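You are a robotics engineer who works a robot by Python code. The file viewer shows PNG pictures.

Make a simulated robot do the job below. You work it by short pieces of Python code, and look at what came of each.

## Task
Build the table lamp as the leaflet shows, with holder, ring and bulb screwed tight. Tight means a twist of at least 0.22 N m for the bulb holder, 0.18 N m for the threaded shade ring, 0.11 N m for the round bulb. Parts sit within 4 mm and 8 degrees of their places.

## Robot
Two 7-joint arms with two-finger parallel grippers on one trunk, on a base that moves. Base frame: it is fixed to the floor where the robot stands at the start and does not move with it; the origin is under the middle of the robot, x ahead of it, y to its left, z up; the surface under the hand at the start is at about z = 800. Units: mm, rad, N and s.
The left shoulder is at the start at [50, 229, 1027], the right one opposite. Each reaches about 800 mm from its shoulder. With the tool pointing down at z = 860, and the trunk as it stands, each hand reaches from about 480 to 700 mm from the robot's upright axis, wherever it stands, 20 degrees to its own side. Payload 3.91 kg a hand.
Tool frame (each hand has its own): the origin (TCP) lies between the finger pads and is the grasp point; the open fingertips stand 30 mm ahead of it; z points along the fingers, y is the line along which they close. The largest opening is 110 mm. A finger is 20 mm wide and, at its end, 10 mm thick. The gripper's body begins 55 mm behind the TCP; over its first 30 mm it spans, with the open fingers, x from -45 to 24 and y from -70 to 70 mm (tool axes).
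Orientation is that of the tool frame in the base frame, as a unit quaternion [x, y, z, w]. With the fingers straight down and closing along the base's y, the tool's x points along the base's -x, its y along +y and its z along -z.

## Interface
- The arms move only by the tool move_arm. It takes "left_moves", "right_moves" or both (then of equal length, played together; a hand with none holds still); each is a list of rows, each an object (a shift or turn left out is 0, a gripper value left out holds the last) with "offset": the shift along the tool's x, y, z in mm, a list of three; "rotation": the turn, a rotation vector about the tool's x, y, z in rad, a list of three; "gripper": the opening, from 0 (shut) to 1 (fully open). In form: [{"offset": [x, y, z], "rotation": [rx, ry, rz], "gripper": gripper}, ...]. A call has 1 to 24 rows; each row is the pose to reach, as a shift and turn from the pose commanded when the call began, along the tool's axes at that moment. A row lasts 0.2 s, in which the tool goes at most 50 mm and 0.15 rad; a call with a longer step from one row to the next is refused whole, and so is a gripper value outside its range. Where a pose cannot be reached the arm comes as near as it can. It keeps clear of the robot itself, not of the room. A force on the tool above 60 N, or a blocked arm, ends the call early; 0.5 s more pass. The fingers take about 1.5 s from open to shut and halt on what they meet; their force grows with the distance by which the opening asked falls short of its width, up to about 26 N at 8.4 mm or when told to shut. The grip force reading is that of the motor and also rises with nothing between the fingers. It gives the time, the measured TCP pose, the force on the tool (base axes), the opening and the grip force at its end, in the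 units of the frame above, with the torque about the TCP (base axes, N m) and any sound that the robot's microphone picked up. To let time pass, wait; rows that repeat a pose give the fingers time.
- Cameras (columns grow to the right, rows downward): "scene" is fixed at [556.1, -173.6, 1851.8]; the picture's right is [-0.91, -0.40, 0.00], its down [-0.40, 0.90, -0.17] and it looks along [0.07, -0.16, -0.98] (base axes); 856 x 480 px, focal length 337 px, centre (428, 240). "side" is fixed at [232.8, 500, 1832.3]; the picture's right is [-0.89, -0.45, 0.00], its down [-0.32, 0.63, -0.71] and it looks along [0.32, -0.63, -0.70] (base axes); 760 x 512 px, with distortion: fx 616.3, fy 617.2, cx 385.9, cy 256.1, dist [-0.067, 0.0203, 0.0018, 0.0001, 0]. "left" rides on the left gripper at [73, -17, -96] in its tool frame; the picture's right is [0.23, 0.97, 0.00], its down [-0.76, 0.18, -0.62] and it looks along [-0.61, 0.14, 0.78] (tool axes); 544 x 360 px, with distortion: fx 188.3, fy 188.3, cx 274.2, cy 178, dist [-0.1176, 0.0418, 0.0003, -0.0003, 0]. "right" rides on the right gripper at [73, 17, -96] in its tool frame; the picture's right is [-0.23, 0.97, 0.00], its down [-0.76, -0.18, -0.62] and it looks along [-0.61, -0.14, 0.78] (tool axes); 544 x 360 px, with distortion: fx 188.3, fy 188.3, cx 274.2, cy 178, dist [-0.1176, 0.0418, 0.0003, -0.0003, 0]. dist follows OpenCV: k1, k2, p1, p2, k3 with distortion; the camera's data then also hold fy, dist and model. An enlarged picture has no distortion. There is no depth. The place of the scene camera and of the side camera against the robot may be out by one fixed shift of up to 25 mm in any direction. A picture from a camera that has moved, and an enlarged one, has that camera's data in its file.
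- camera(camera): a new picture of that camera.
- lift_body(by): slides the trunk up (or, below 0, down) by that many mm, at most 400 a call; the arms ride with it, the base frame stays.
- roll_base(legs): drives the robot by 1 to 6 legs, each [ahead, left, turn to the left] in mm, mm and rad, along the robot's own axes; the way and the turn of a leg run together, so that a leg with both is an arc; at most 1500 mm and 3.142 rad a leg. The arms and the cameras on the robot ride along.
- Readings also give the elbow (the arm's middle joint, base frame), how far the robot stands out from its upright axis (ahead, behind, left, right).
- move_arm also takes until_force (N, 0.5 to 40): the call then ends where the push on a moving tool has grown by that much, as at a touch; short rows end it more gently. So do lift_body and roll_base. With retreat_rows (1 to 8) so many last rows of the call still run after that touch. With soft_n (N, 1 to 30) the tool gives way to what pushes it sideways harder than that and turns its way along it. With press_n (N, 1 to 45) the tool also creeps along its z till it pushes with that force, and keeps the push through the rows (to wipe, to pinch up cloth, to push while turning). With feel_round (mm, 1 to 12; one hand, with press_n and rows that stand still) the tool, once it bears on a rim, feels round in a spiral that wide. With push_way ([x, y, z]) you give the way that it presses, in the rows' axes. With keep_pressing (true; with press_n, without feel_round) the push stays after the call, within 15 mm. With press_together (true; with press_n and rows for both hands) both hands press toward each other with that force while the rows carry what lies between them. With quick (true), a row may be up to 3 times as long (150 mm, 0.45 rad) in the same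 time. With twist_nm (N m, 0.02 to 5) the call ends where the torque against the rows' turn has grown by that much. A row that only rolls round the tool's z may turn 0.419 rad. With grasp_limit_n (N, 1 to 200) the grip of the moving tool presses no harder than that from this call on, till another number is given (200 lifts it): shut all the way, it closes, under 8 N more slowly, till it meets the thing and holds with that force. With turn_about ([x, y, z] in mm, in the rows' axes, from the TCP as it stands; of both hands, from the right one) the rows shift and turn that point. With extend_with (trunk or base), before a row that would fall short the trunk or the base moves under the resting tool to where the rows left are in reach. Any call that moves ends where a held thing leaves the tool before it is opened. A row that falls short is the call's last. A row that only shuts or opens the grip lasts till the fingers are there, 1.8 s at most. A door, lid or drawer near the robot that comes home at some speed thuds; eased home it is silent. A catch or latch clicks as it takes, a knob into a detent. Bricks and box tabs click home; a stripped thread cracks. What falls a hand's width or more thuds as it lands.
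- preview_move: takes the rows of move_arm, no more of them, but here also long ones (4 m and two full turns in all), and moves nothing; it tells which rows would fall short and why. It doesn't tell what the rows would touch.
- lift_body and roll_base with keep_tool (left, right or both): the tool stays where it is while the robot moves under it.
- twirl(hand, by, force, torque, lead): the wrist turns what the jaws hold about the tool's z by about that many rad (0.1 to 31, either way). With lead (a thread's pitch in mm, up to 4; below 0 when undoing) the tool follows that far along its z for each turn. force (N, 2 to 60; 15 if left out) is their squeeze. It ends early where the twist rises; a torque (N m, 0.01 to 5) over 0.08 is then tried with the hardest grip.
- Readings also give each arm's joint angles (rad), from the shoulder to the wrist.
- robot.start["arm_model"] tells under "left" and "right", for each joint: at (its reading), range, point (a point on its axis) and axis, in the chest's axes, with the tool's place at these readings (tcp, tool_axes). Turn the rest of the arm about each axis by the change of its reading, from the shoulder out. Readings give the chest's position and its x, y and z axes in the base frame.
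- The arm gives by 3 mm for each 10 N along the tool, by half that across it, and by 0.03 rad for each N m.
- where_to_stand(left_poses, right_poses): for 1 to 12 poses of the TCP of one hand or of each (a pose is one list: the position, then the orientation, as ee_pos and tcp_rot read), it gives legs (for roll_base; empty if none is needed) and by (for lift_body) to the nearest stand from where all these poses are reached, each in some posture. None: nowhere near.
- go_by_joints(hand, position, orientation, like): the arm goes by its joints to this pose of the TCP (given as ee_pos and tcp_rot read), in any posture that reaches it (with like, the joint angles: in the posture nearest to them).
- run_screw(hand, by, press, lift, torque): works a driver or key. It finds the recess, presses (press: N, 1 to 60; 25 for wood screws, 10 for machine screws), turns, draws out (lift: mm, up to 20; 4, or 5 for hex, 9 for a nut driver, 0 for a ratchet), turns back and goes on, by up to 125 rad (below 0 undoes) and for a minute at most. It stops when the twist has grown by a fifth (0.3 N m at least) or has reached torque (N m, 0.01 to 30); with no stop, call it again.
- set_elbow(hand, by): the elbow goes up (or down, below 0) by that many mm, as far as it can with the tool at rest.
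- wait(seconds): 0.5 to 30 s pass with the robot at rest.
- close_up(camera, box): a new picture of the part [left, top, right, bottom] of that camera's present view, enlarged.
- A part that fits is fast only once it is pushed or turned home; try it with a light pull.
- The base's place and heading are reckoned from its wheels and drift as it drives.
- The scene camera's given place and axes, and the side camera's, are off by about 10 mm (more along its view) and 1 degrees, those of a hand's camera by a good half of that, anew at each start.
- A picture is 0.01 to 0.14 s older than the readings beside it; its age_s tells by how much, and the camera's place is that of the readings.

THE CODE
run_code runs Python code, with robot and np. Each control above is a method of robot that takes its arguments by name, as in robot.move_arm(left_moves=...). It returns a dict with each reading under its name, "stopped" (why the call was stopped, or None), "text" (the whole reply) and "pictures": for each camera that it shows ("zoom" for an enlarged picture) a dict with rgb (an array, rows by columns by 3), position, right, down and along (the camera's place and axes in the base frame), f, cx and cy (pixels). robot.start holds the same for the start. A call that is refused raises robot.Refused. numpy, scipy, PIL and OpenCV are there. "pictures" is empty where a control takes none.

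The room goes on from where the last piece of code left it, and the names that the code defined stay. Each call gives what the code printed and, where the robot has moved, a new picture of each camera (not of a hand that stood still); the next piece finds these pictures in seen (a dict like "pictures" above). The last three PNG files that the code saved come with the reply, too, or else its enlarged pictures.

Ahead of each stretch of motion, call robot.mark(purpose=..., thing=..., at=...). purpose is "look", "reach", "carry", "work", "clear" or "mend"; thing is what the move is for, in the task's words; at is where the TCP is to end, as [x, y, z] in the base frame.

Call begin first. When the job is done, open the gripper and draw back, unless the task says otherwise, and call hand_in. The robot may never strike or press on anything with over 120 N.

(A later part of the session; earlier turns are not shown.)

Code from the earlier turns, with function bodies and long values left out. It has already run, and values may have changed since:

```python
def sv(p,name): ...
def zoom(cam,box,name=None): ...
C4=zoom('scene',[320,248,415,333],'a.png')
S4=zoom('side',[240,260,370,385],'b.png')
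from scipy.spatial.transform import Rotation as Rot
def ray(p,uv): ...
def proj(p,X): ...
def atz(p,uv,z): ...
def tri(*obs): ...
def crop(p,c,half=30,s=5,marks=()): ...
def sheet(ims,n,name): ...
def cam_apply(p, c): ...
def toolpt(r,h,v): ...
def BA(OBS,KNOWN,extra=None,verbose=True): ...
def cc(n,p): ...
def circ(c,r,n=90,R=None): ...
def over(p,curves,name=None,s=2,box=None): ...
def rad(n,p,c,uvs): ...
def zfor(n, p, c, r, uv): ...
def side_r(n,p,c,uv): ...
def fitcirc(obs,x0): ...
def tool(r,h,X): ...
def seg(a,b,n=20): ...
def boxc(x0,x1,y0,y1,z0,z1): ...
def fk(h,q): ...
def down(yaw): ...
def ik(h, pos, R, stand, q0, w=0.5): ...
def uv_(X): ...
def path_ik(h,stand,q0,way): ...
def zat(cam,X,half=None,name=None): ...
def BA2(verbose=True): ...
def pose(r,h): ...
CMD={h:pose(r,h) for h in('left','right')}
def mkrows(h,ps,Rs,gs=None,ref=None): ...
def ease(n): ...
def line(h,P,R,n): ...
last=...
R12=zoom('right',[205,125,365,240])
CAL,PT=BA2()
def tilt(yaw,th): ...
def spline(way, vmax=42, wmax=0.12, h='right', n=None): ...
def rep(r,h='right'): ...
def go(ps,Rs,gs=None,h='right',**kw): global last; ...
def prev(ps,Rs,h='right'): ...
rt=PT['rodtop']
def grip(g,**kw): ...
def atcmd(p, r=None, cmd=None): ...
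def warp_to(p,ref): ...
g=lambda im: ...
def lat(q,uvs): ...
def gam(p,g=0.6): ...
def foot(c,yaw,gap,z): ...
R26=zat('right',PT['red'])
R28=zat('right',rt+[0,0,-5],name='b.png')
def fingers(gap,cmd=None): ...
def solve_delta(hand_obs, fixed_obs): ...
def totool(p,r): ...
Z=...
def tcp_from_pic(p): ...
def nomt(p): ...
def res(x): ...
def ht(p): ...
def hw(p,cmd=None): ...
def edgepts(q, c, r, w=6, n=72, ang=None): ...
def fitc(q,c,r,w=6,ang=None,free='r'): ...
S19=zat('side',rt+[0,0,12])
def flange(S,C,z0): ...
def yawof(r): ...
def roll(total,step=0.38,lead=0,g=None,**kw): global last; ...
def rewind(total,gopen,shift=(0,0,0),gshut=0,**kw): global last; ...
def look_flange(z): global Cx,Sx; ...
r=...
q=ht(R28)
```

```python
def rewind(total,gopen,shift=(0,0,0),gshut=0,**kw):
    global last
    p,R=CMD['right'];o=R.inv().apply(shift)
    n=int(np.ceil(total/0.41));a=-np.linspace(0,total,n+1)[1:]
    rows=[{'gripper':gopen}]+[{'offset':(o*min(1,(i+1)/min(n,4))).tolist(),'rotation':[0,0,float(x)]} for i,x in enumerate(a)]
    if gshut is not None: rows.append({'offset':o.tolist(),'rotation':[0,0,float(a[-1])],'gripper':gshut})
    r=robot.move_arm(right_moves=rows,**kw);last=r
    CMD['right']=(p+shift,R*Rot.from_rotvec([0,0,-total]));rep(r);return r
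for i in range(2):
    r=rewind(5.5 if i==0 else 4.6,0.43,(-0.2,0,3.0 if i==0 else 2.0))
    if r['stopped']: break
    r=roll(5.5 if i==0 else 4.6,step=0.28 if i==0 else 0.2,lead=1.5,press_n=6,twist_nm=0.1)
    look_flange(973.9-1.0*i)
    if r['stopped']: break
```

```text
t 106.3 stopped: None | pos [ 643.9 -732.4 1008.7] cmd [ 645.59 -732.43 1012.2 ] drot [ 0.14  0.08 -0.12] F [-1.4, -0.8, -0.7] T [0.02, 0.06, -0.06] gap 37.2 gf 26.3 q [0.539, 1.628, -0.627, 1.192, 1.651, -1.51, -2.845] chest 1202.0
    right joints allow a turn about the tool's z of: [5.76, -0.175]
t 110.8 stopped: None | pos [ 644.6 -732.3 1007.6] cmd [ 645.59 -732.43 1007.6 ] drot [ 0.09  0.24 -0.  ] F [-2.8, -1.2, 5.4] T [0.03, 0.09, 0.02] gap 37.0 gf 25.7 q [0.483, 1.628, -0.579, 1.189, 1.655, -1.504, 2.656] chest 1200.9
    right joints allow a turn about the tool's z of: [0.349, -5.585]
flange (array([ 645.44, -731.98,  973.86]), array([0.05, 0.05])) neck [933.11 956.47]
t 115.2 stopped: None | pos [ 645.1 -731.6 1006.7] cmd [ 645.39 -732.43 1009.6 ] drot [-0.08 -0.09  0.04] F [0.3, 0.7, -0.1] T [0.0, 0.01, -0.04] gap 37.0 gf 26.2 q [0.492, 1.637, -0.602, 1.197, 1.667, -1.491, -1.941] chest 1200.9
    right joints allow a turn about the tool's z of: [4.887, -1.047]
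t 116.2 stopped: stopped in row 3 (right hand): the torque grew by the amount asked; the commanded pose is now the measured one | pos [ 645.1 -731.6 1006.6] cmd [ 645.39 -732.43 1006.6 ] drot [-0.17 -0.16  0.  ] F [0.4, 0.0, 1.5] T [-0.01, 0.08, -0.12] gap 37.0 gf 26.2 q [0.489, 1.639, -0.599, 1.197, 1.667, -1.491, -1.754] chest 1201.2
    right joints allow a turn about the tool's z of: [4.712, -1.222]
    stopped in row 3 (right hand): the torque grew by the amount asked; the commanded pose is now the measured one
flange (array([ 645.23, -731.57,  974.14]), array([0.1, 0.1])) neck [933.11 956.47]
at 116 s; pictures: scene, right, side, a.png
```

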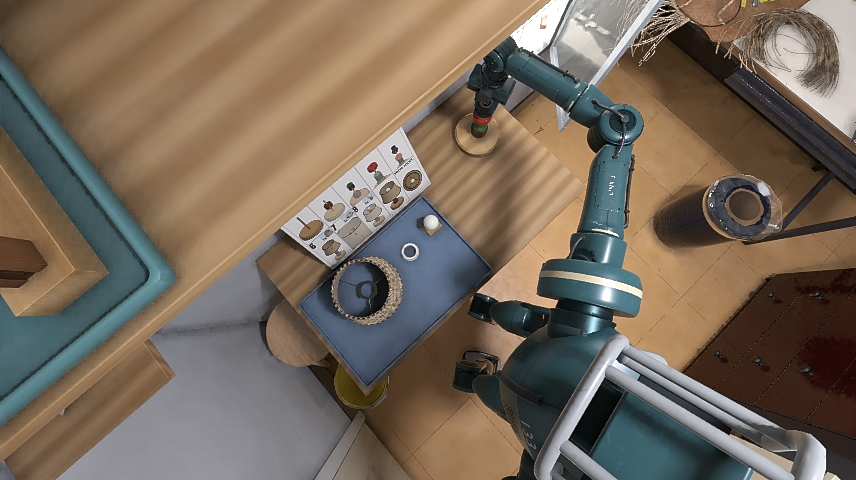

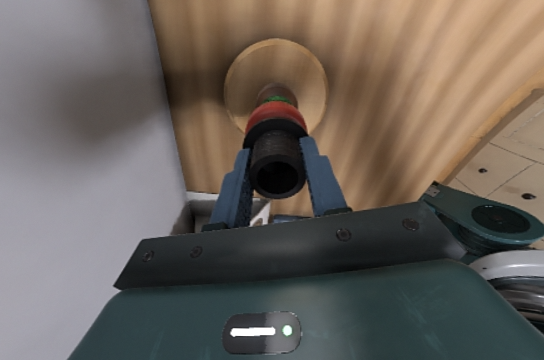

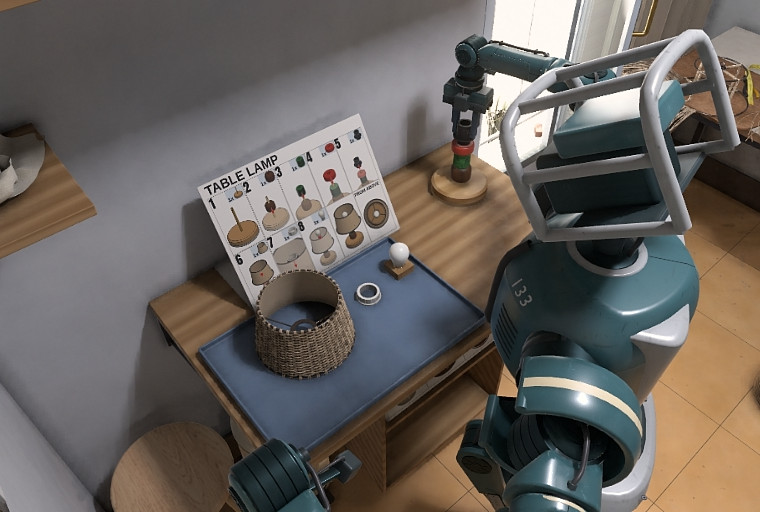

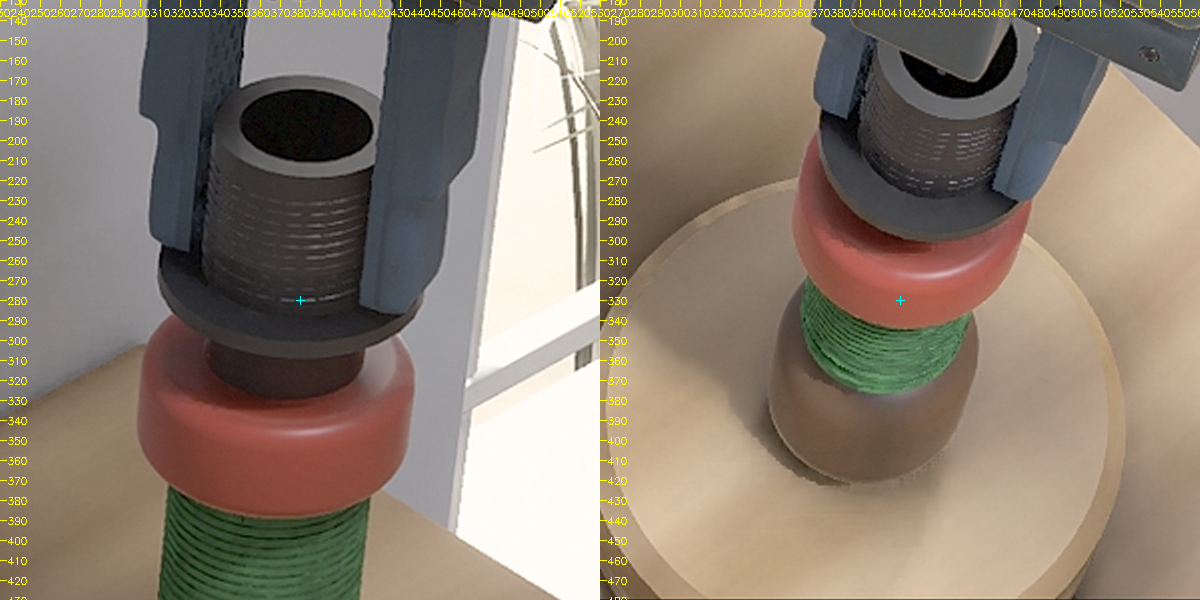

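```python
def tighten(target,press,step0=0.12,maxstep=0.2,n=6,**kw):
    global last
    step=step0;tot=0;hist=[]
    for i in range(n):
        k=max(2,int(np.ceil(step/0.05)))
        rows=([{'rotation':[0,0,0]}]*3 if i==0 else [])+[{'rotation':[0,0,float(step*(j+1)/k)]} for j in range(k)]
        r=robot.move_arm(right_moves=rows,press_n=press,**kw);last=r
        CMD['right']=(np.array([*CMD['right'][0][:2],r['right_ee_pos'][2]]),down(yawof(r)));rep(r)
        tot+=step;T=r['right_wrist_torque'][2];hist.append((tot,T))
        if r['stopped'] or T>=target: break
        if len(hist)>1:
            s=(hist[-1][1]-hist[0][1])/(hist[-1][0]-hist[0][0]);step=float(np.clip((target+0.02-T)/max(s,0.1),0.04,maxstep))
    print(hist);return r
r=tighten(0.31,12,n=4)
look_flange(973.7)
```

```text
t 117.7 stopped: None | pos [ 645.1 -731.5 1006.6] cmd [ 645.39 -732.43 1006.6 ] drot [-0.01 -0.16 -0.  ] F [2.5, -1.1, 12.7] T [0.11, 0.24, 0.27] gap 37.0 gf 26.0 q [0.489, 1.634, -0.597, 1.192, 1.663, -1.491, -1.655] chest 1200.9
    right joints allow a turn about the tool's z of: [4.538, -1.222]
t 118.6 stopped: None | pos [ 645.1 -731.4 1006.5] cmd [ 645.39 -732.43 1006.5 ] drot [-0.18 -0.14  0.  ] F [1.8, -0.7, 11.5] T [0.03, 0.19, 0.41] gap 37.0 gf 26.5 q [0.485, 1.637, -0.599, 1.197, 1.665, -1.484, -1.538] chest 1200.9
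    right joints allow a turn about the tool's z of: [4.538, -1.396]
[(0.12, 0.27), (0.24, 0.41)]
flange (array([ 645.25, -731.74,  973.95]), array([0.15, 0.15])) neck [933.11 956.47]
at 119 s; pictures: scene, right, side, a.png
```

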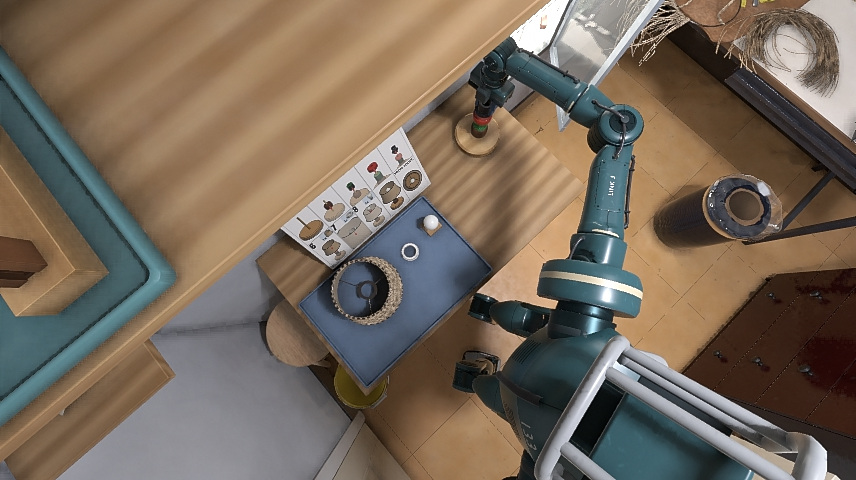

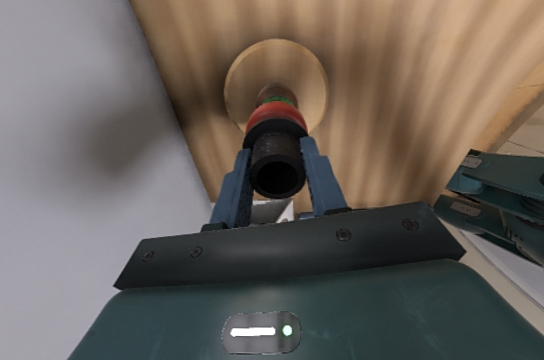

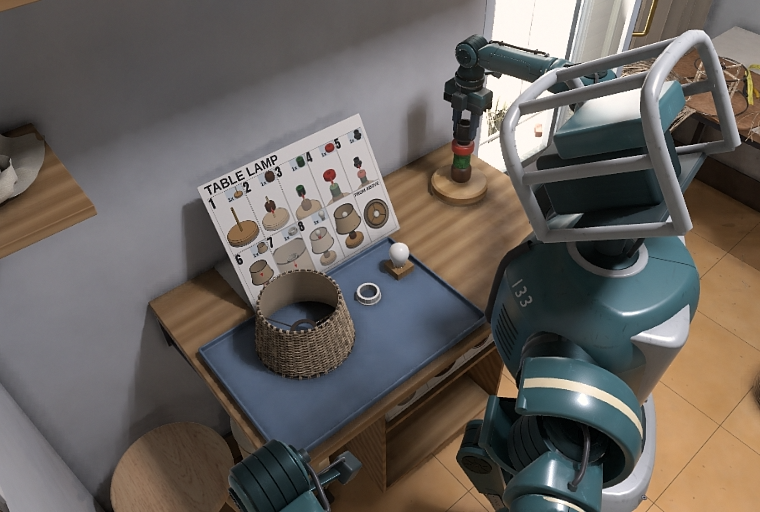

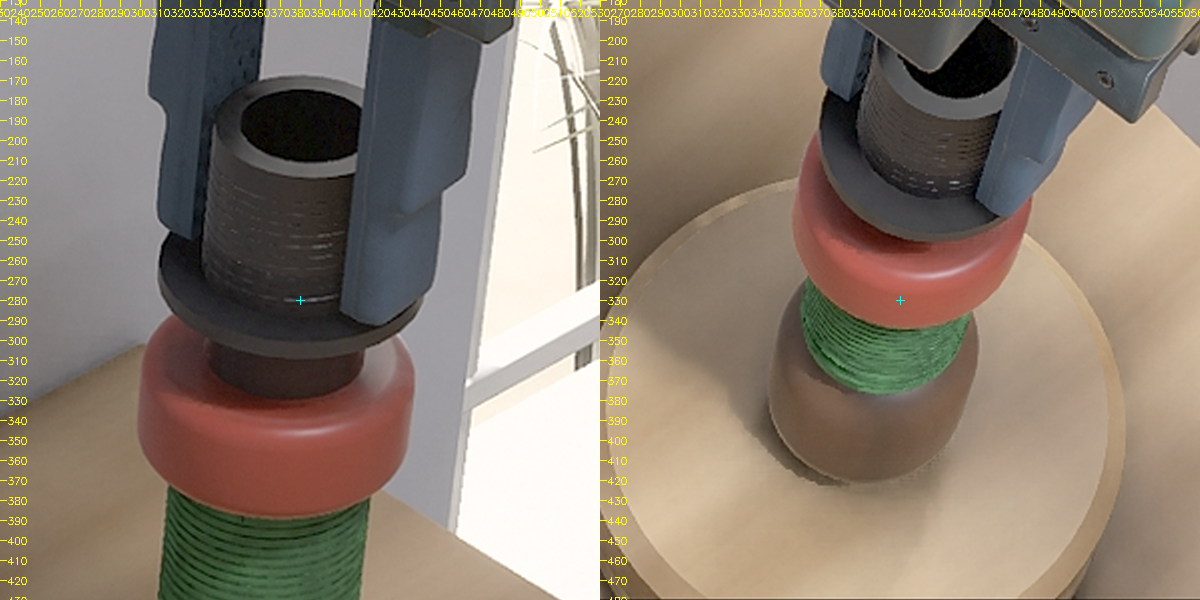

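```python
a=fitc(cc('side',Sx),np.array([*rt[:2],1007.]),13.73,3,ang=np.arange(-130,130,6),free=None);print('holder top',a)
C22=zat('scene',[747,-120,880]);S22=zat('side',[747,-120,880],half=75)
print('hub',fitc(cc('scene',C22),np.array([747,-120,833.]),20.2,4),fitc(cc('scene',C22),np.array([747,-120,833.]),28.6,4))
top,e=fitcirc([('scene',C4,[(228,235),(556,235),(392,67),(392,398),(275,120),(510,112),(278,355),(505,357)]),('side',S4,[(189,180),(524,160),(360,42),(355,295),(232,93),(480,75),(235,266),(478,250)])],[740,-125,930,85]);print('shade top',top,e)
hub,e=fitcirc([('scene',C4,[(375,237),(483,237),(429,183),(429,292)]),('side',S4,[(376,240),(326,272),(427,262)])],[740,-125,830,30]);print('hub',hub,e)
bot,e=fitcirc([('scene',C4,[(626,240),(430,433),(545,82),(570,378)]),('side',S4,[(584,320),(375,484),(225,432),(520,432)])],[740,-125,815,105]);print('shade bot',bot,e)
cs=[circ(top[:3],top[3]),circ(hub[:3],hub[3],40),circ(bot[:3],bot[3])]
over(cc('scene',C22),cs,'a.png',2,(180,0,680,480));over(cc('side',S22),cs,'b.png',2,(100,0,660,511));sv(R12,'c.png')
```

```text
holder top (array([ 645.5 , -732.99, 1007.  ]), 13.73, np.float64(0.1620046315798378))
hub (array([ 747.1 , -119.99,  833.  ]), np.float64(20.247450474676057), np.float64(0.10413141487234334)) (array([ 747.2 , -119.91,  833.  ]), np.float64(29.072401230167), np.float64(0.10751642020160723))
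shade top [ 746.52 -120.18  928.8    80.61] 2.0159985784464425
hub [ 746.57 -119.9   834.93   28.85] 0.7768420276311296
shade bot [ 744.37 -119.87  811.76  102.83] 0.7778033203840806
at 119 s; pictures: a.png, b.png, c.png
```

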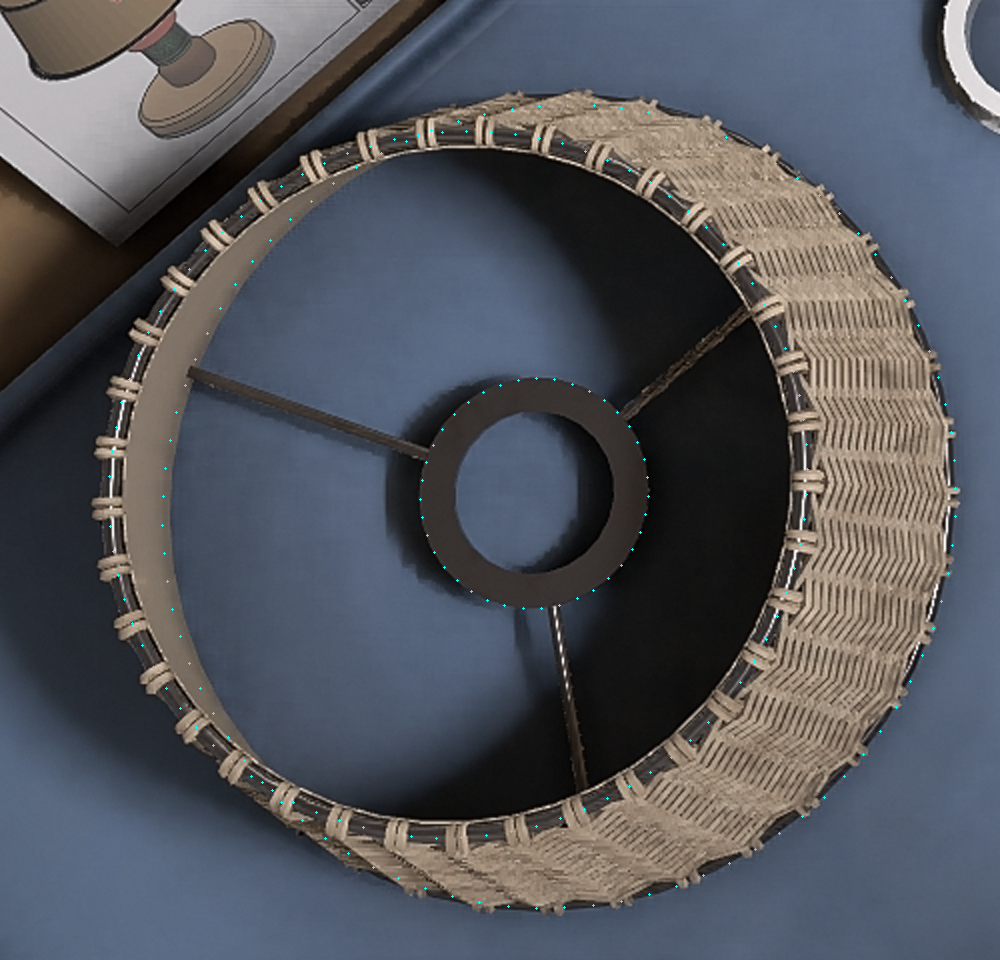

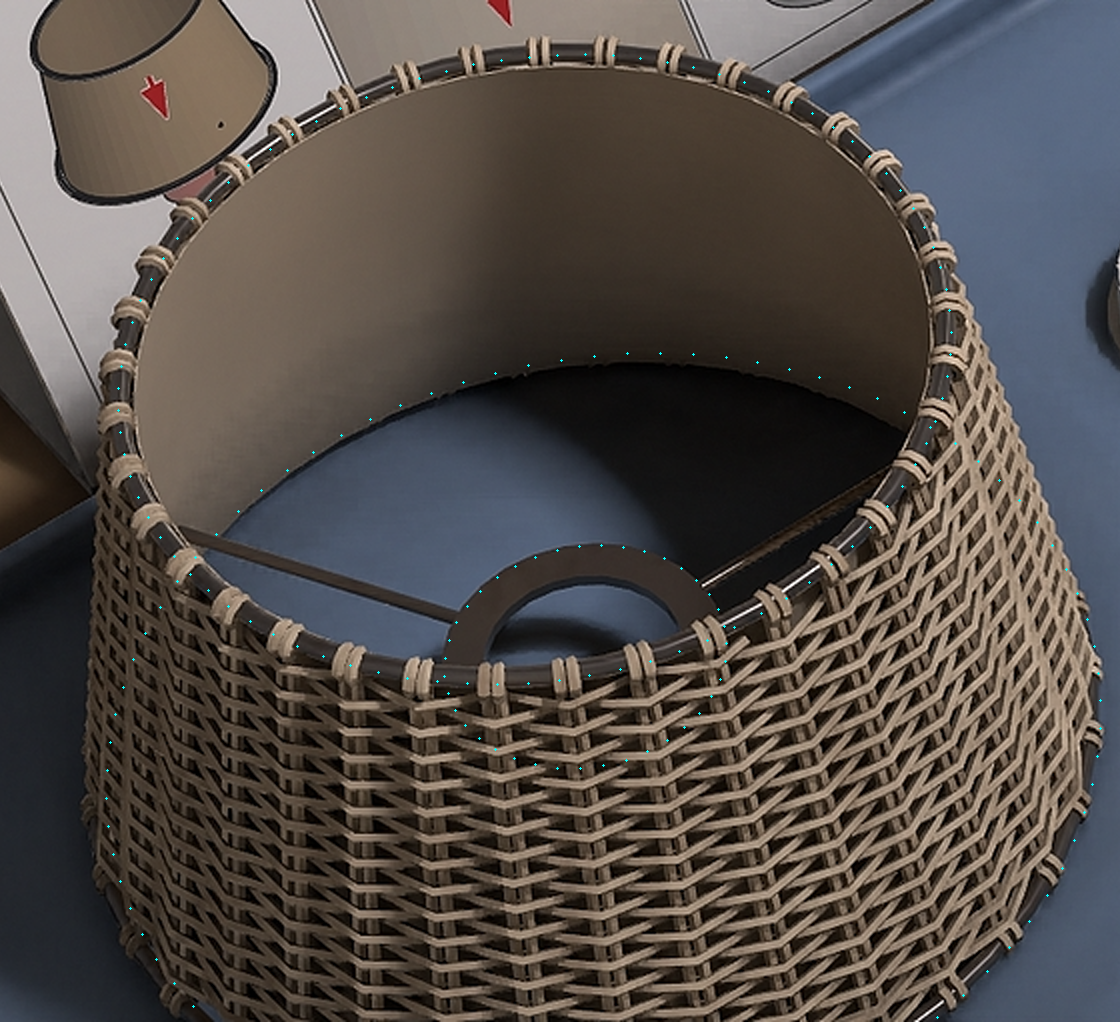

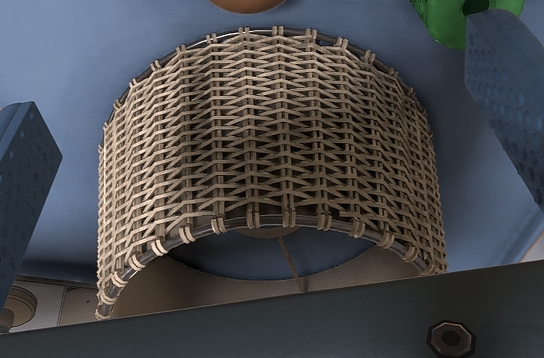

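```python
AX=np.array([645.35,-731.95]);SH=np.array([746.7,-120.0,835.0])
def RS(yaw): return down(yaw)*Rot.from_euler('x',np.radians(10))
YS=np.radians(-25);Gs=np.array([*(SH[:2]-82.4*np.array([-np.sin(YS),np.cos(YS)])),917.2])
HUBT=RS(YS).inv().apply(SH-Gs);print(Gs,HUBT)
y0=yawof(last);CMD['right']=(np.array([*AX,1003.5]),down(y0));p0=CMD['right'][0].copy();print(y0)
zt=RS(YS).apply([0,0,1])
ps,Rs=spline([(p0+[0,0,48],down(y0)),([635,-620,1065],down(y0-0.5)),([660,-400,1040],down(0.2)),(Gs-95*zt+[-3,-12,0],RS(YS)),(Gs-50*zt,RS(YS)),(Gs,RS(YS))],vmax=44,wmax=0.14)
def shade_tcp(c,yaw): return np.array(c)-RS(yaw).apply(HUBT),RS(yaw)
way=[shade_tcp(SH+[0,0,60],YS),shade_tcp([710,-260,1000],-.6),shade_tcp([650,-520,1055],-1.0),shade_tcp([*AX,1050],-1.2),shade_tcp([*AX,976],-1.2)]
prev(ps,Rs);prev(ps[1::2]+[w[0] for w in way],Rs[1::2]+[w[1] for w in way])
stand=(*last['robot x, y, heading'],last['chest position'][2]);q=np.array(last['right_joint angles'])
for p,R in zip(ps+[w[0] for w in way],Rs+[w[1] for w in way]):
    q,e,pts=ik('right',p,R,stand,q,w=3);print(p,q,round(e,1),pts[3].round())
```

```text
[ 711.88 -194.68  917.2 ] [ 0.   95.42 66.64]
1.296998283347198
19 every row is in reach
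14 right hand would fall short: row 12, 13, 14 (row 12: joint 3, 6 at its end (1 is at the shoulder); short by 51.0 mm and 0.087 rad; another posture of the arm reaches the last pose; with extend_with the robot looks for a place from which the rows are in reach)
[ 645.35 -731.95 1018.1 ] [ 0.5   1.63 -0.56  1.2   1.64 -1.54 -1.53] 0.0 [ 358. -644. 1217.]
[ 645.35 -731.95 1047.31] [ 0.54  1.63 -0.49  1.19  1.59 -1.64 -1.53] 0.0 [ 359. -644. 1216.]
[ 641.85 -706.62 1059.96] [ 0.55  1.69 -0.53  1.32  1.66 -1.62 -1.31] 0.0 [ 348. -645. 1233.]
[ 638.44 -676.79 1062.97] [ 0.56  1.74 -0.56  1.45  1.71 -1.59 -1.08] 0.0 [ 340. -644. 1245.]
[ 635.83 -644.87 1064.59] [ 0.56  1.76 -0.57  1.57  1.73 -1.57 -0.83] 0.0 [ 335. -644. 1251.]
[ 635.19 -607.72 1064.78] [ 0.56  1.76 -0.54  1.68  1.73 -1.58 -0.57] 0.0 [ 337. -644. 1250.]
[ 637.91 -564.22 1061.65] [ 0.56  1.68 -0.48  1.79  1.68 -1.63 -0.29] 0.0 [ 349. -645. 1232.]
[ 642.49 -520.94 1056.61] [ 0.61  1.55 -0.45  1.87  1.6  -1.73 -0.03] 0.0 [ 371. -641. 1198.]
[ 648.13 -477.89 1050.75] [ 0.7   1.39 -0.47  1.92  1.52 -1.84  0.21] 0.0 [ 401. -630. 1163.]
[ 654.47 -434.97 1044.68] [ 0.78  1.24 -0.52  1.96  1.45 -1.92  0.44] 0.0 [ 432. -611. 1135.]
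[ 661.37 -392.07 1039.05] [ 0.85  1.1  -0.58  1.97  1.39 -1.98  0.67] 0.0 [ 463. -586. 1113.]
[ 670.78 -349.48 1035.05] [ 0.96  0.97 -0.71  1.94  1.35 -2.01  0.9 ] 0.0 [ 495. -558. 1107.]
[ 682.05 -307.27 1031.75] [ 1.09  0.86 -0.88  1.88  1.34 -2.01  1.11] 0.0 [ 526. -528. 1113.]
[ 694.23 -265.51 1028.17] [ 1.19  0.73 -1.01  1.77  1.33 -2.01  1.31] 0.0 [ 553. -492. 1121.]
[ 706.82 -224.05 1022.9 ] [ 1.26  0.59 -1.11  1.64  1.32 -2.01  1.47] 0.0 [ 575. -451. 1128.]
[ 715.83 -189.88 1003.71] [ 1.26  0.47 -1.15  1.51  1.27 -1.99  1.56] 0.0 [ 586. -415. 1122.]
[ 715.39 -186.96  960.07] [ 1.2   0.46 -1.19  1.49  1.21 -1.91  1.54] 0.0 [ 580. -414. 1104.]
[ 713.34 -191.03  931.26] [ 1.15  0.48 -1.22  1.49  1.18 -1.86  1.53] 0.0 [ 574. -419. 1092.]
[ 711.88 -194.68  917.2 ] [ 1.13  0.48 -1.23  1.49  1.16 -1.83  1.53] 0.0 [ 571. -422. 1086.]
[ 711.88 -194.68  977.2 ] [ 1.22  0.49 -1.17  1.53  1.24 -1.95  1.56] 0.0 [ 580. -422. 1110.]
[ 663.47 -328.01 1082.2 ] [ 1.49  0.96 -1.24  1.86  1.62 -2.01  1.68] 0.0 [ 527. -546. 1191.]
[ 580.66 -564.52 1137.2 ] [ 0.71  1.72 -0.4   1.87  1.75 -2.01  1.41] 0.4 [ 336. -645. 1242.]
[ 568.55 -761.81 1132.2 ] [ 0.65  1.8  -0.52  1.21  1.58 -1.9   0.87] 0.1 [ 324. -644. 1259.]
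[ 568.55 -761.81 1058.2 ] [ 0.66  1.83 -0.81  1.28  1.69 -1.64  0.91] 0.0 [ 318. -644. 1260.]
at 119 s; pictures: scene, side
```

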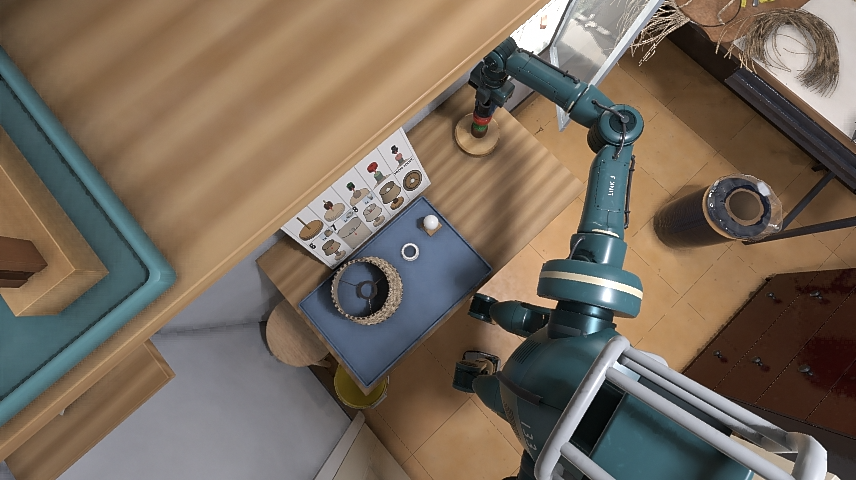

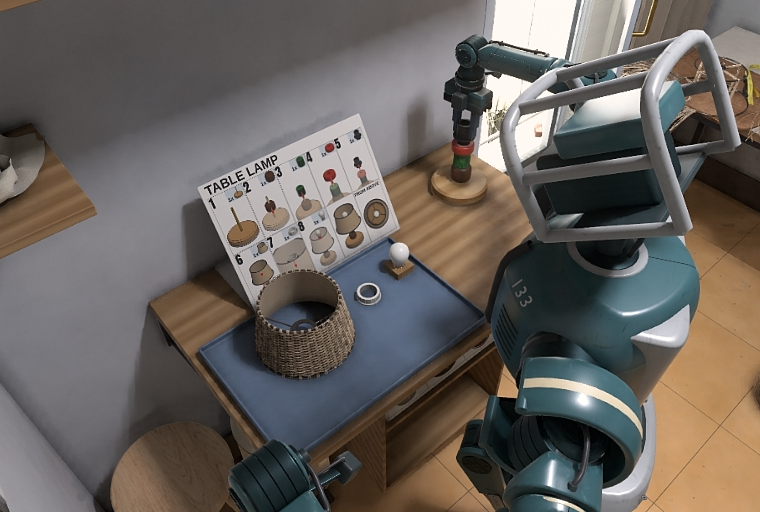

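```python
way=[shade_tcp(np.array(c)-[0,0,75],YS) for c in([735,-180,945],[705,-300,985],[660,-520,1050],[*AX,1050],[*AX,976])]
prev(ps[1::2]+[Gs]+[w[0] for w in way],Rs[1::2]+[RS(YS)]+[w[1] for w in way])
```

```text
15 every row is in reach
at 119 s; pictures: scene, side
```

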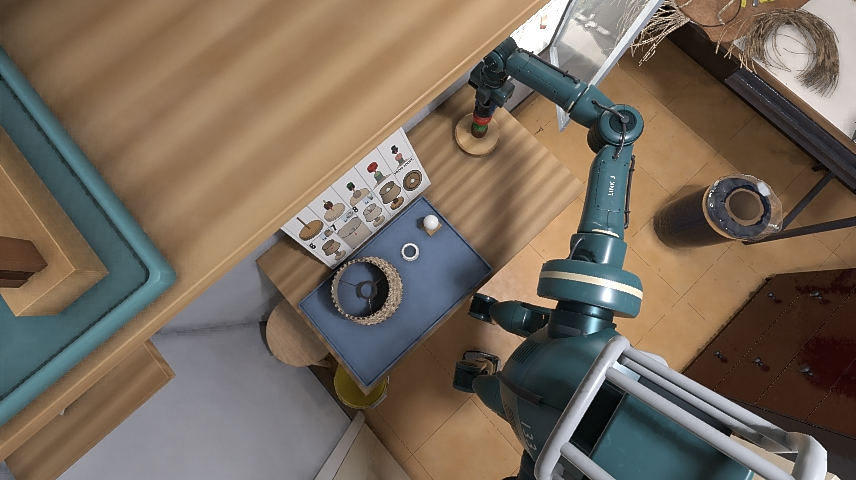

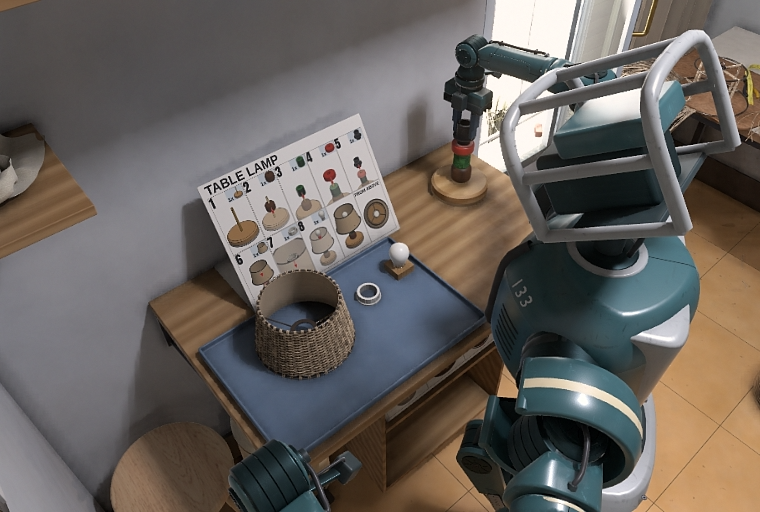

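```python
robot.mark(purpose='clear',thing='bulb holder',at=(p0+[0,0,48]).tolist())
r=grip(0.48)
y0=yawof(r);t_,R_=tcp_from_pic(robot.camera(camera='right')['pictures']['right']);x=R_.apply([1,0,0]);y1=np.arctan2(-x[1],-x[0]);print(t_,y0,y1)
CMD['right']=(np.array([*AX,(t_[2]+r['right_ee_pos'][2])/2]),down((y0+y1)/2))
robot.mark(purpose='reach',thing='shade',at=Gs.tolist())
r=go(ps,Rs,[0.48]*4+[0.3]*(len(ps)-4))
S23=zat('side',Gs);R32=zoom('right',[190,60,470,240])
over(gam(cc('side',S23)),fingers(r['right_finger_gap']),'a.png',3,(230,130,530,380))
over(gam(hw(R32)),[circ([*SH[:2],929],80.3),circ(SH,20.2,30)],'b.png',2);
```

```text
t 120.0 stopped: None | pos [ 645.1 -731.4 1006.7] cmd [ 645.35 -731.95 1003.5 ] drot [-0.34 -0.12 -0.09] F [0.7, -0.5, -0.4] T [0.01, -0.01, -0.03] gap 53.2 gf 0.0 q [0.485, 1.644, -0.602, 1.204, 1.67, -1.482, -1.532] chest 1201.2
    right_mean force: [0.15, 0.31, -0.43]
    right joints allow a turn about the tool's z of: [4.538, -1.396]
[ 644.67 -732.21 1004.97] 1.2953978699728723 1.2971237091148833
t 124.2 stopped: None | pos [ 721.9 -197.6  911.5] cmd [ 711.88 -194.68  917.2 ] drot [ 0.15 -0.34 -0.96] F [1.7, 0.1, 0.1] T [-0.01, 0.02, 0.01] gap 33.3 gf 0.0 q [1.29, 0.518, -1.478, 1.45, 1.33, -1.667, 1.553] chest 1200.8
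    right joints allow a turn about the tool's z of: [1.396, -4.538]
at 124 s; pictures: scene, right, side, a.png, b.png
```

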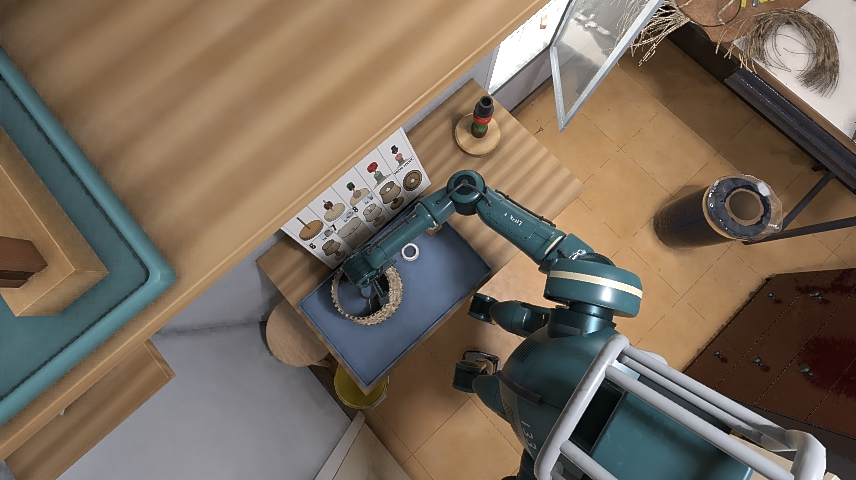

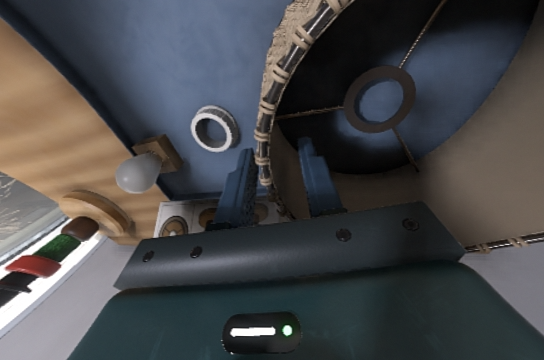

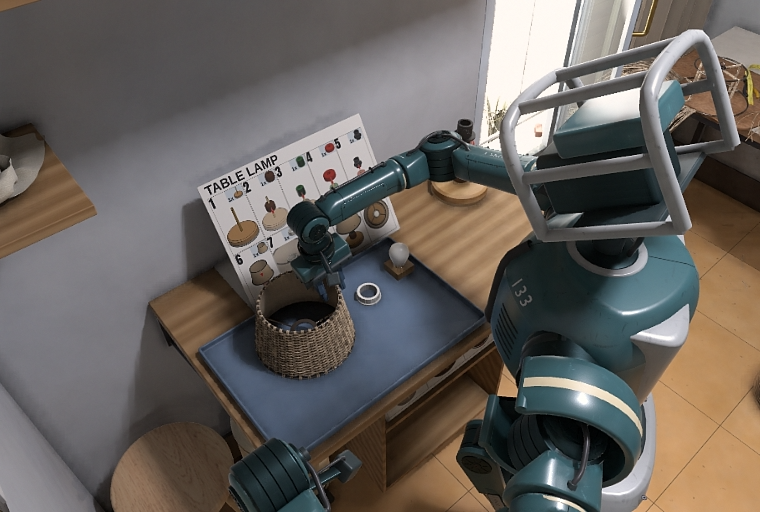

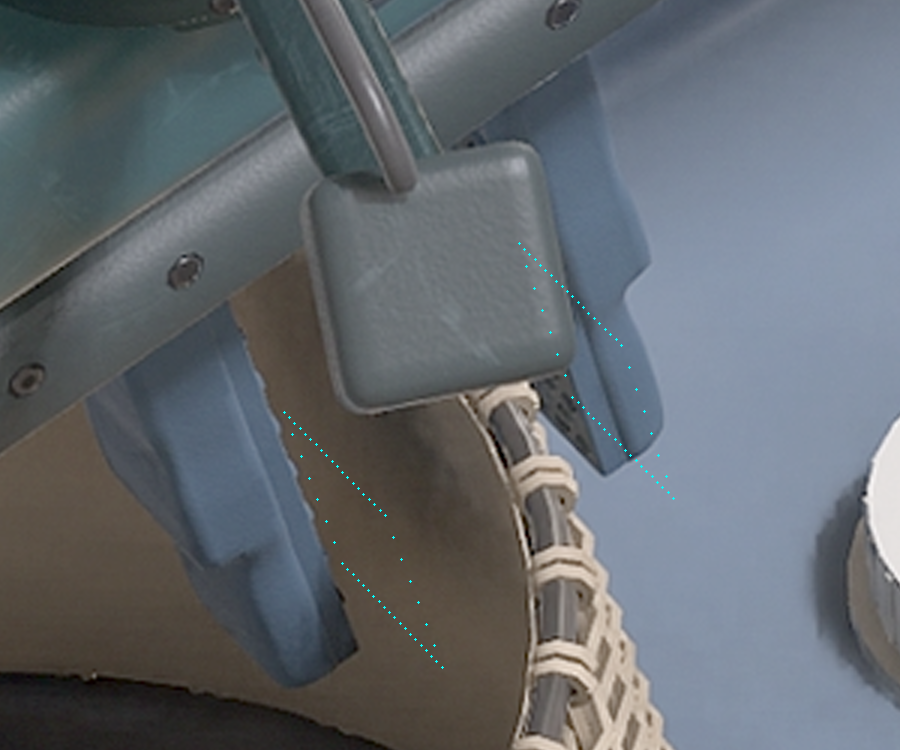

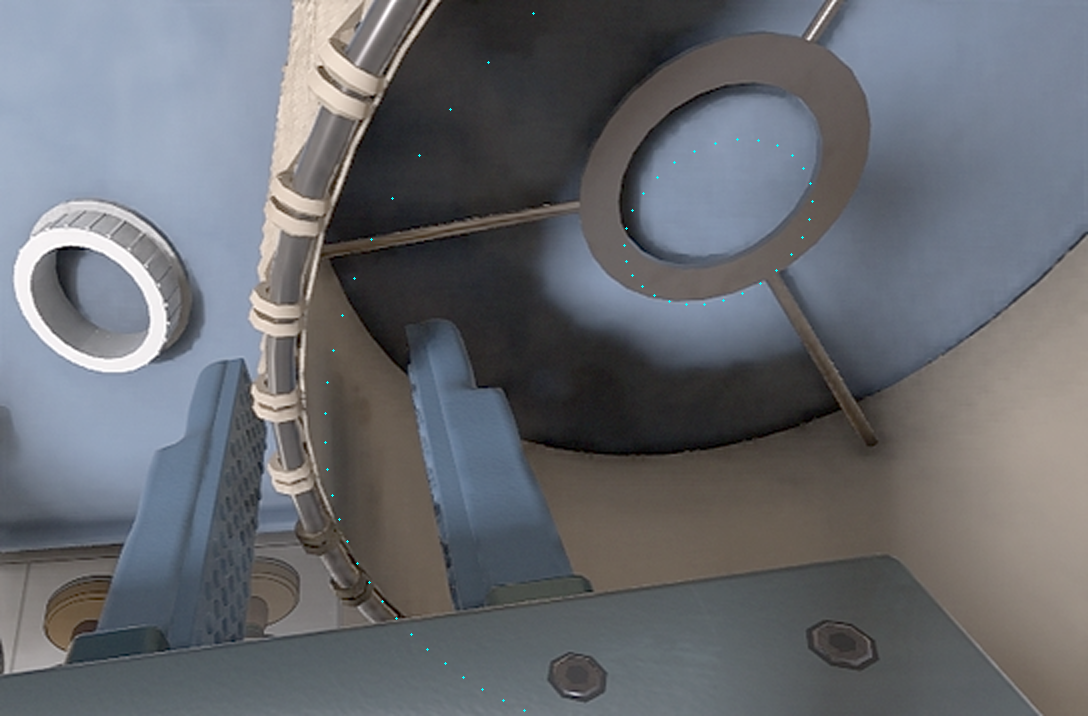

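```python
def meas(r=None):
    r=r or last;p1,R1_=pose(r,'right');p2,R2_=tcp_from_pic(robot.camera(camera='right')['pictures']['right'])
    return (p1+p2)/2,Rot.from_rotvec((R2_*R1_.inv()).as_rotvec()/2)*R1_
M=meas();print(M[0],np.degrees((M[1]*RS(YS).inv()).as_rotvec()))
q=hw(R32,M);c,rr,e=fitc(q,atz(q,(362,86),835),29,6,free='z');print(c,rr,e)
c2,rr,e=fitc(q,atz(q,(45,150),824.6),25.3,4,free='z');print(c2,rr,e,PT['ring'])
o,d=ray(cc('side',S23),(230+605/3,130+476/3));X=M[0]+M[1].apply([9.6,-17.5,30]);print('side',o+d*((X-o)@d)-X)
over(gam(q),[circ([*c[:2],c[2]+94],80.3,180),circ(c,29,30)],'a.png',2);
```

```text
[ 722.87 -198.89  910.27] [ 0.12 -0.24 -0.87]
[ 746.33 -121.3   833.72] 29 0.11891866724804068
[ 681.37 -284.67  821.12] 25.3 0.0266630630132223 [ 681.81 -281.57  824.64]
side [0.94 0.39 0.17]
at 124 s; pictures: a.png
```

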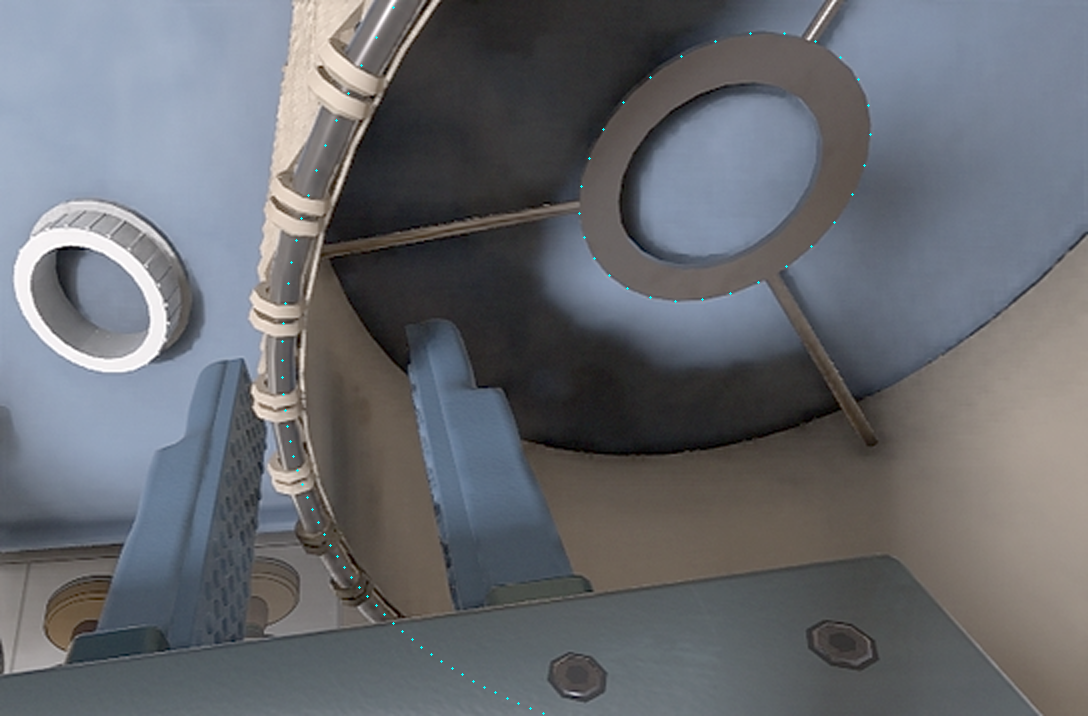

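```python
CMD['right']=(M[0]+[0.5,1.0,0.9],M[1])
Gs=np.array([*(SH[:2]-83.3*np.array([-np.sin(YS),np.cos(YS)])),911.5])
ps,Rs=line('right',Gs,RS(YS),3)
r=go(ps+[Gs],Rs+[RS(YS)],[0.2,0.2,0.2,0])
def hubt(g0=None):
    global Z
    X=HUBT if g0 is None else g0
    Z=zat('right',CMD['right'][0]+CMD['right'][1].apply(X),half=70);q=hw(Z);c0=CMD['right'][0]+CMD['right'][1].apply(X)
    c,rr,e=fitc(q,c0,29,14,free='z');return c,e,CMD['right'][1].inv().apply(c-CMD['right'][0]),q
HUBT=RS(YS).inv().apply(SH-Gs);print(HUBT)
c,e,h1,q=hubt();print(c,e,h1);over(gam(q),[circ(c,29,30)],'a.png',1)
if r['right_finger_gap']<9 and r['right_finger_force']>15:
    robot.mark(purpose='carry',thing='shade',at=(np.array([*AX,976])-RS(YS).apply(HUBT)).tolist())
    r=robot.lift_body(by=75);last=r;CMD['right']=(Gs+[0,0,75],RS(YS));rep(r)
    c,e,h2,q=hubt(h1);print(c,e,h2);over(gam(q),[circ(c,29,30)],'b.png',1)
```

```text
t 125.8 stopped: None | pos [ 709.1 -195.3  910.9] cmd [ 711.5 -195.5  911.5] drot [-0.06  0.25 -0.19] F [-0.6, -1.0, 0.3] T [0.01, 0.08, 0.05] gap 5.7 gf 26.4 q [1.299, 0.527, -1.503, 1.497, 1.347, -1.663, 1.585] chest 1200.9
    right joints allow a turn about the tool's z of: [1.396, -4.538]
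[-0.   95.32 60.87]
[ 749.23 -121.11  836.7 ] 0.07491028618585638 [-2.76 95.09 59.19]
t 127.3 stopped: None | pos [ 709.9 -195.6  984.7] cmd [ 711.5 -195.5  986.5] drot [-0.06  0.24 -0.3 ] F [-1.1, 0.1, -2.6] T [-0.14, 0.09, 0.01] gap 5.7 gf 26.3 q [1.299, 0.531, -1.503, 1.503, 1.346, -1.66, 1.587] chest 1275.9
[ 749.28 -121.14  911.7 ] 0.08627731771720093 [-2.82 95.08 59.19]
at 127 s; pictures: scene, right, left, side, a.png, b.png
```

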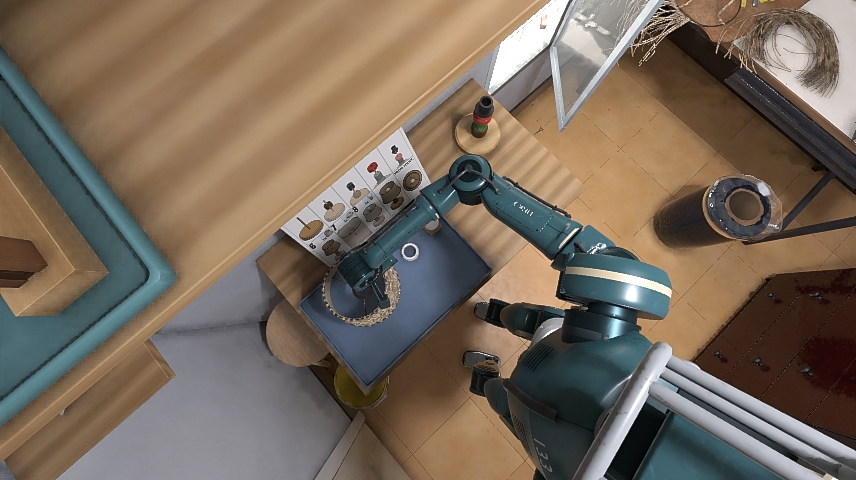

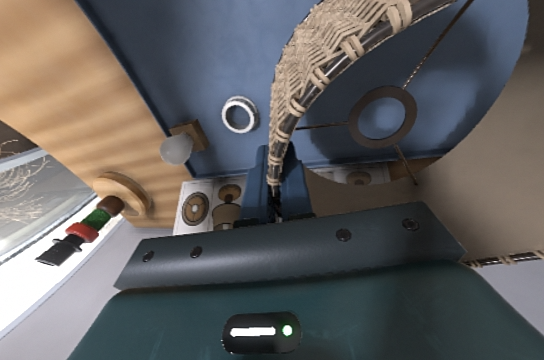

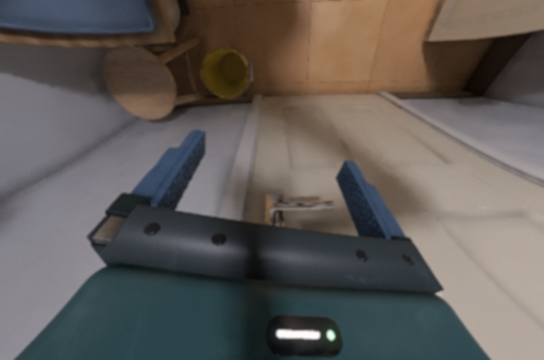

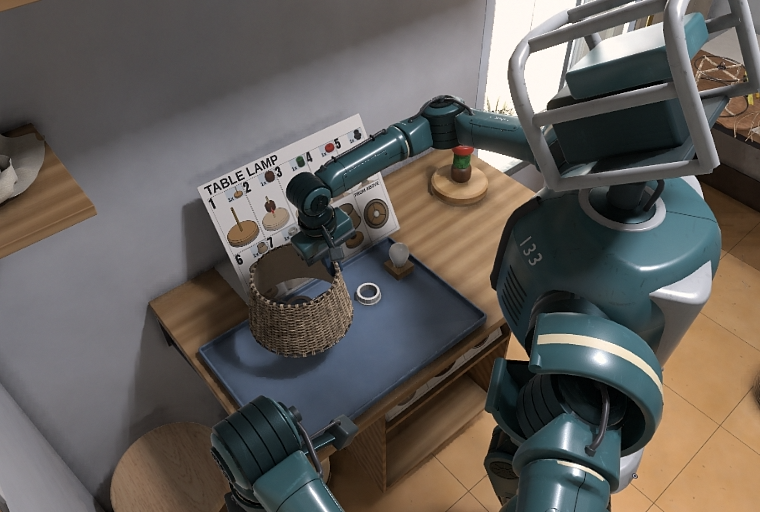

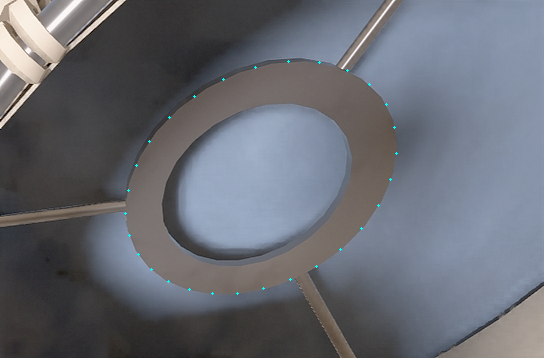

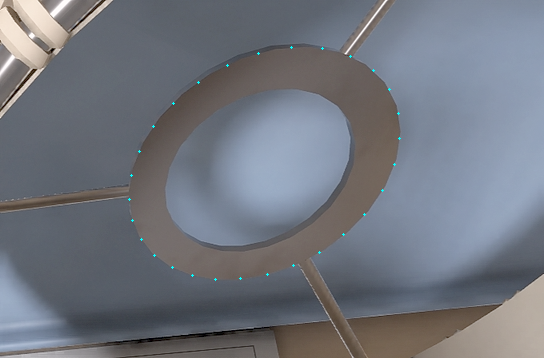

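```python
HUBT=h2.copy();M=meas();print(M[0],np.degrees((M[1]*RS(YS).inv()).as_rotvec()))
CMD['right']=(M[0],Rot.from_rotvec((M[1]*RS(YS).inv()).as_rotvec()/2)*RS(YS))
way=[shade_tcp(c,YS) for c in([735,-180,945],[705,-300,990],[660,-520,1050],[AX[0]+1,AX[1]+35,1048],[*AX,1020])]
ps,Rs=spline(way,vmax=36);prev(ps,Rs)
r=go(ps,Rs)
M=meas();CMD['right']=M
c,e,h3,q=hubt();print(c,e,h3);over(gam(q),[circ(c,29,30),circ([*AX,1007.3],18.9,30)],'a.png',2)
C24=zat('scene',[*AX,1020],name='b.png');S24=zat('side',[*AX,1040],half=75,name='c.png')
```

```text
[ 709.98 -195.98  984.13] [-0.02  0.18 -0.24]
21 every row is in reach
t 132.0 stopped: None | pos [ 604.9 -803.8 1096.7] cmd [ 607.57 -806.31 1094.8 ] drot [ 0.01  0.01 -0.06] F [-0.4, 0.8, -2.9] T [-0.18, 0.12, 0.02] gap 5.7 gf 25.8 q [1.29, 1.642, -1.293, 1.089, 1.414, -1.588, 0.058] chest 1275.8
    right joints allow a turn about the tool's z of: [2.793, -2.967]
[ 642.59 -729.83 1021.25] 0.08719669766249183 [-3.05 95.11 59.33]
at 132 s; pictures: scene, right, side, a.png, b.png, c.png
```

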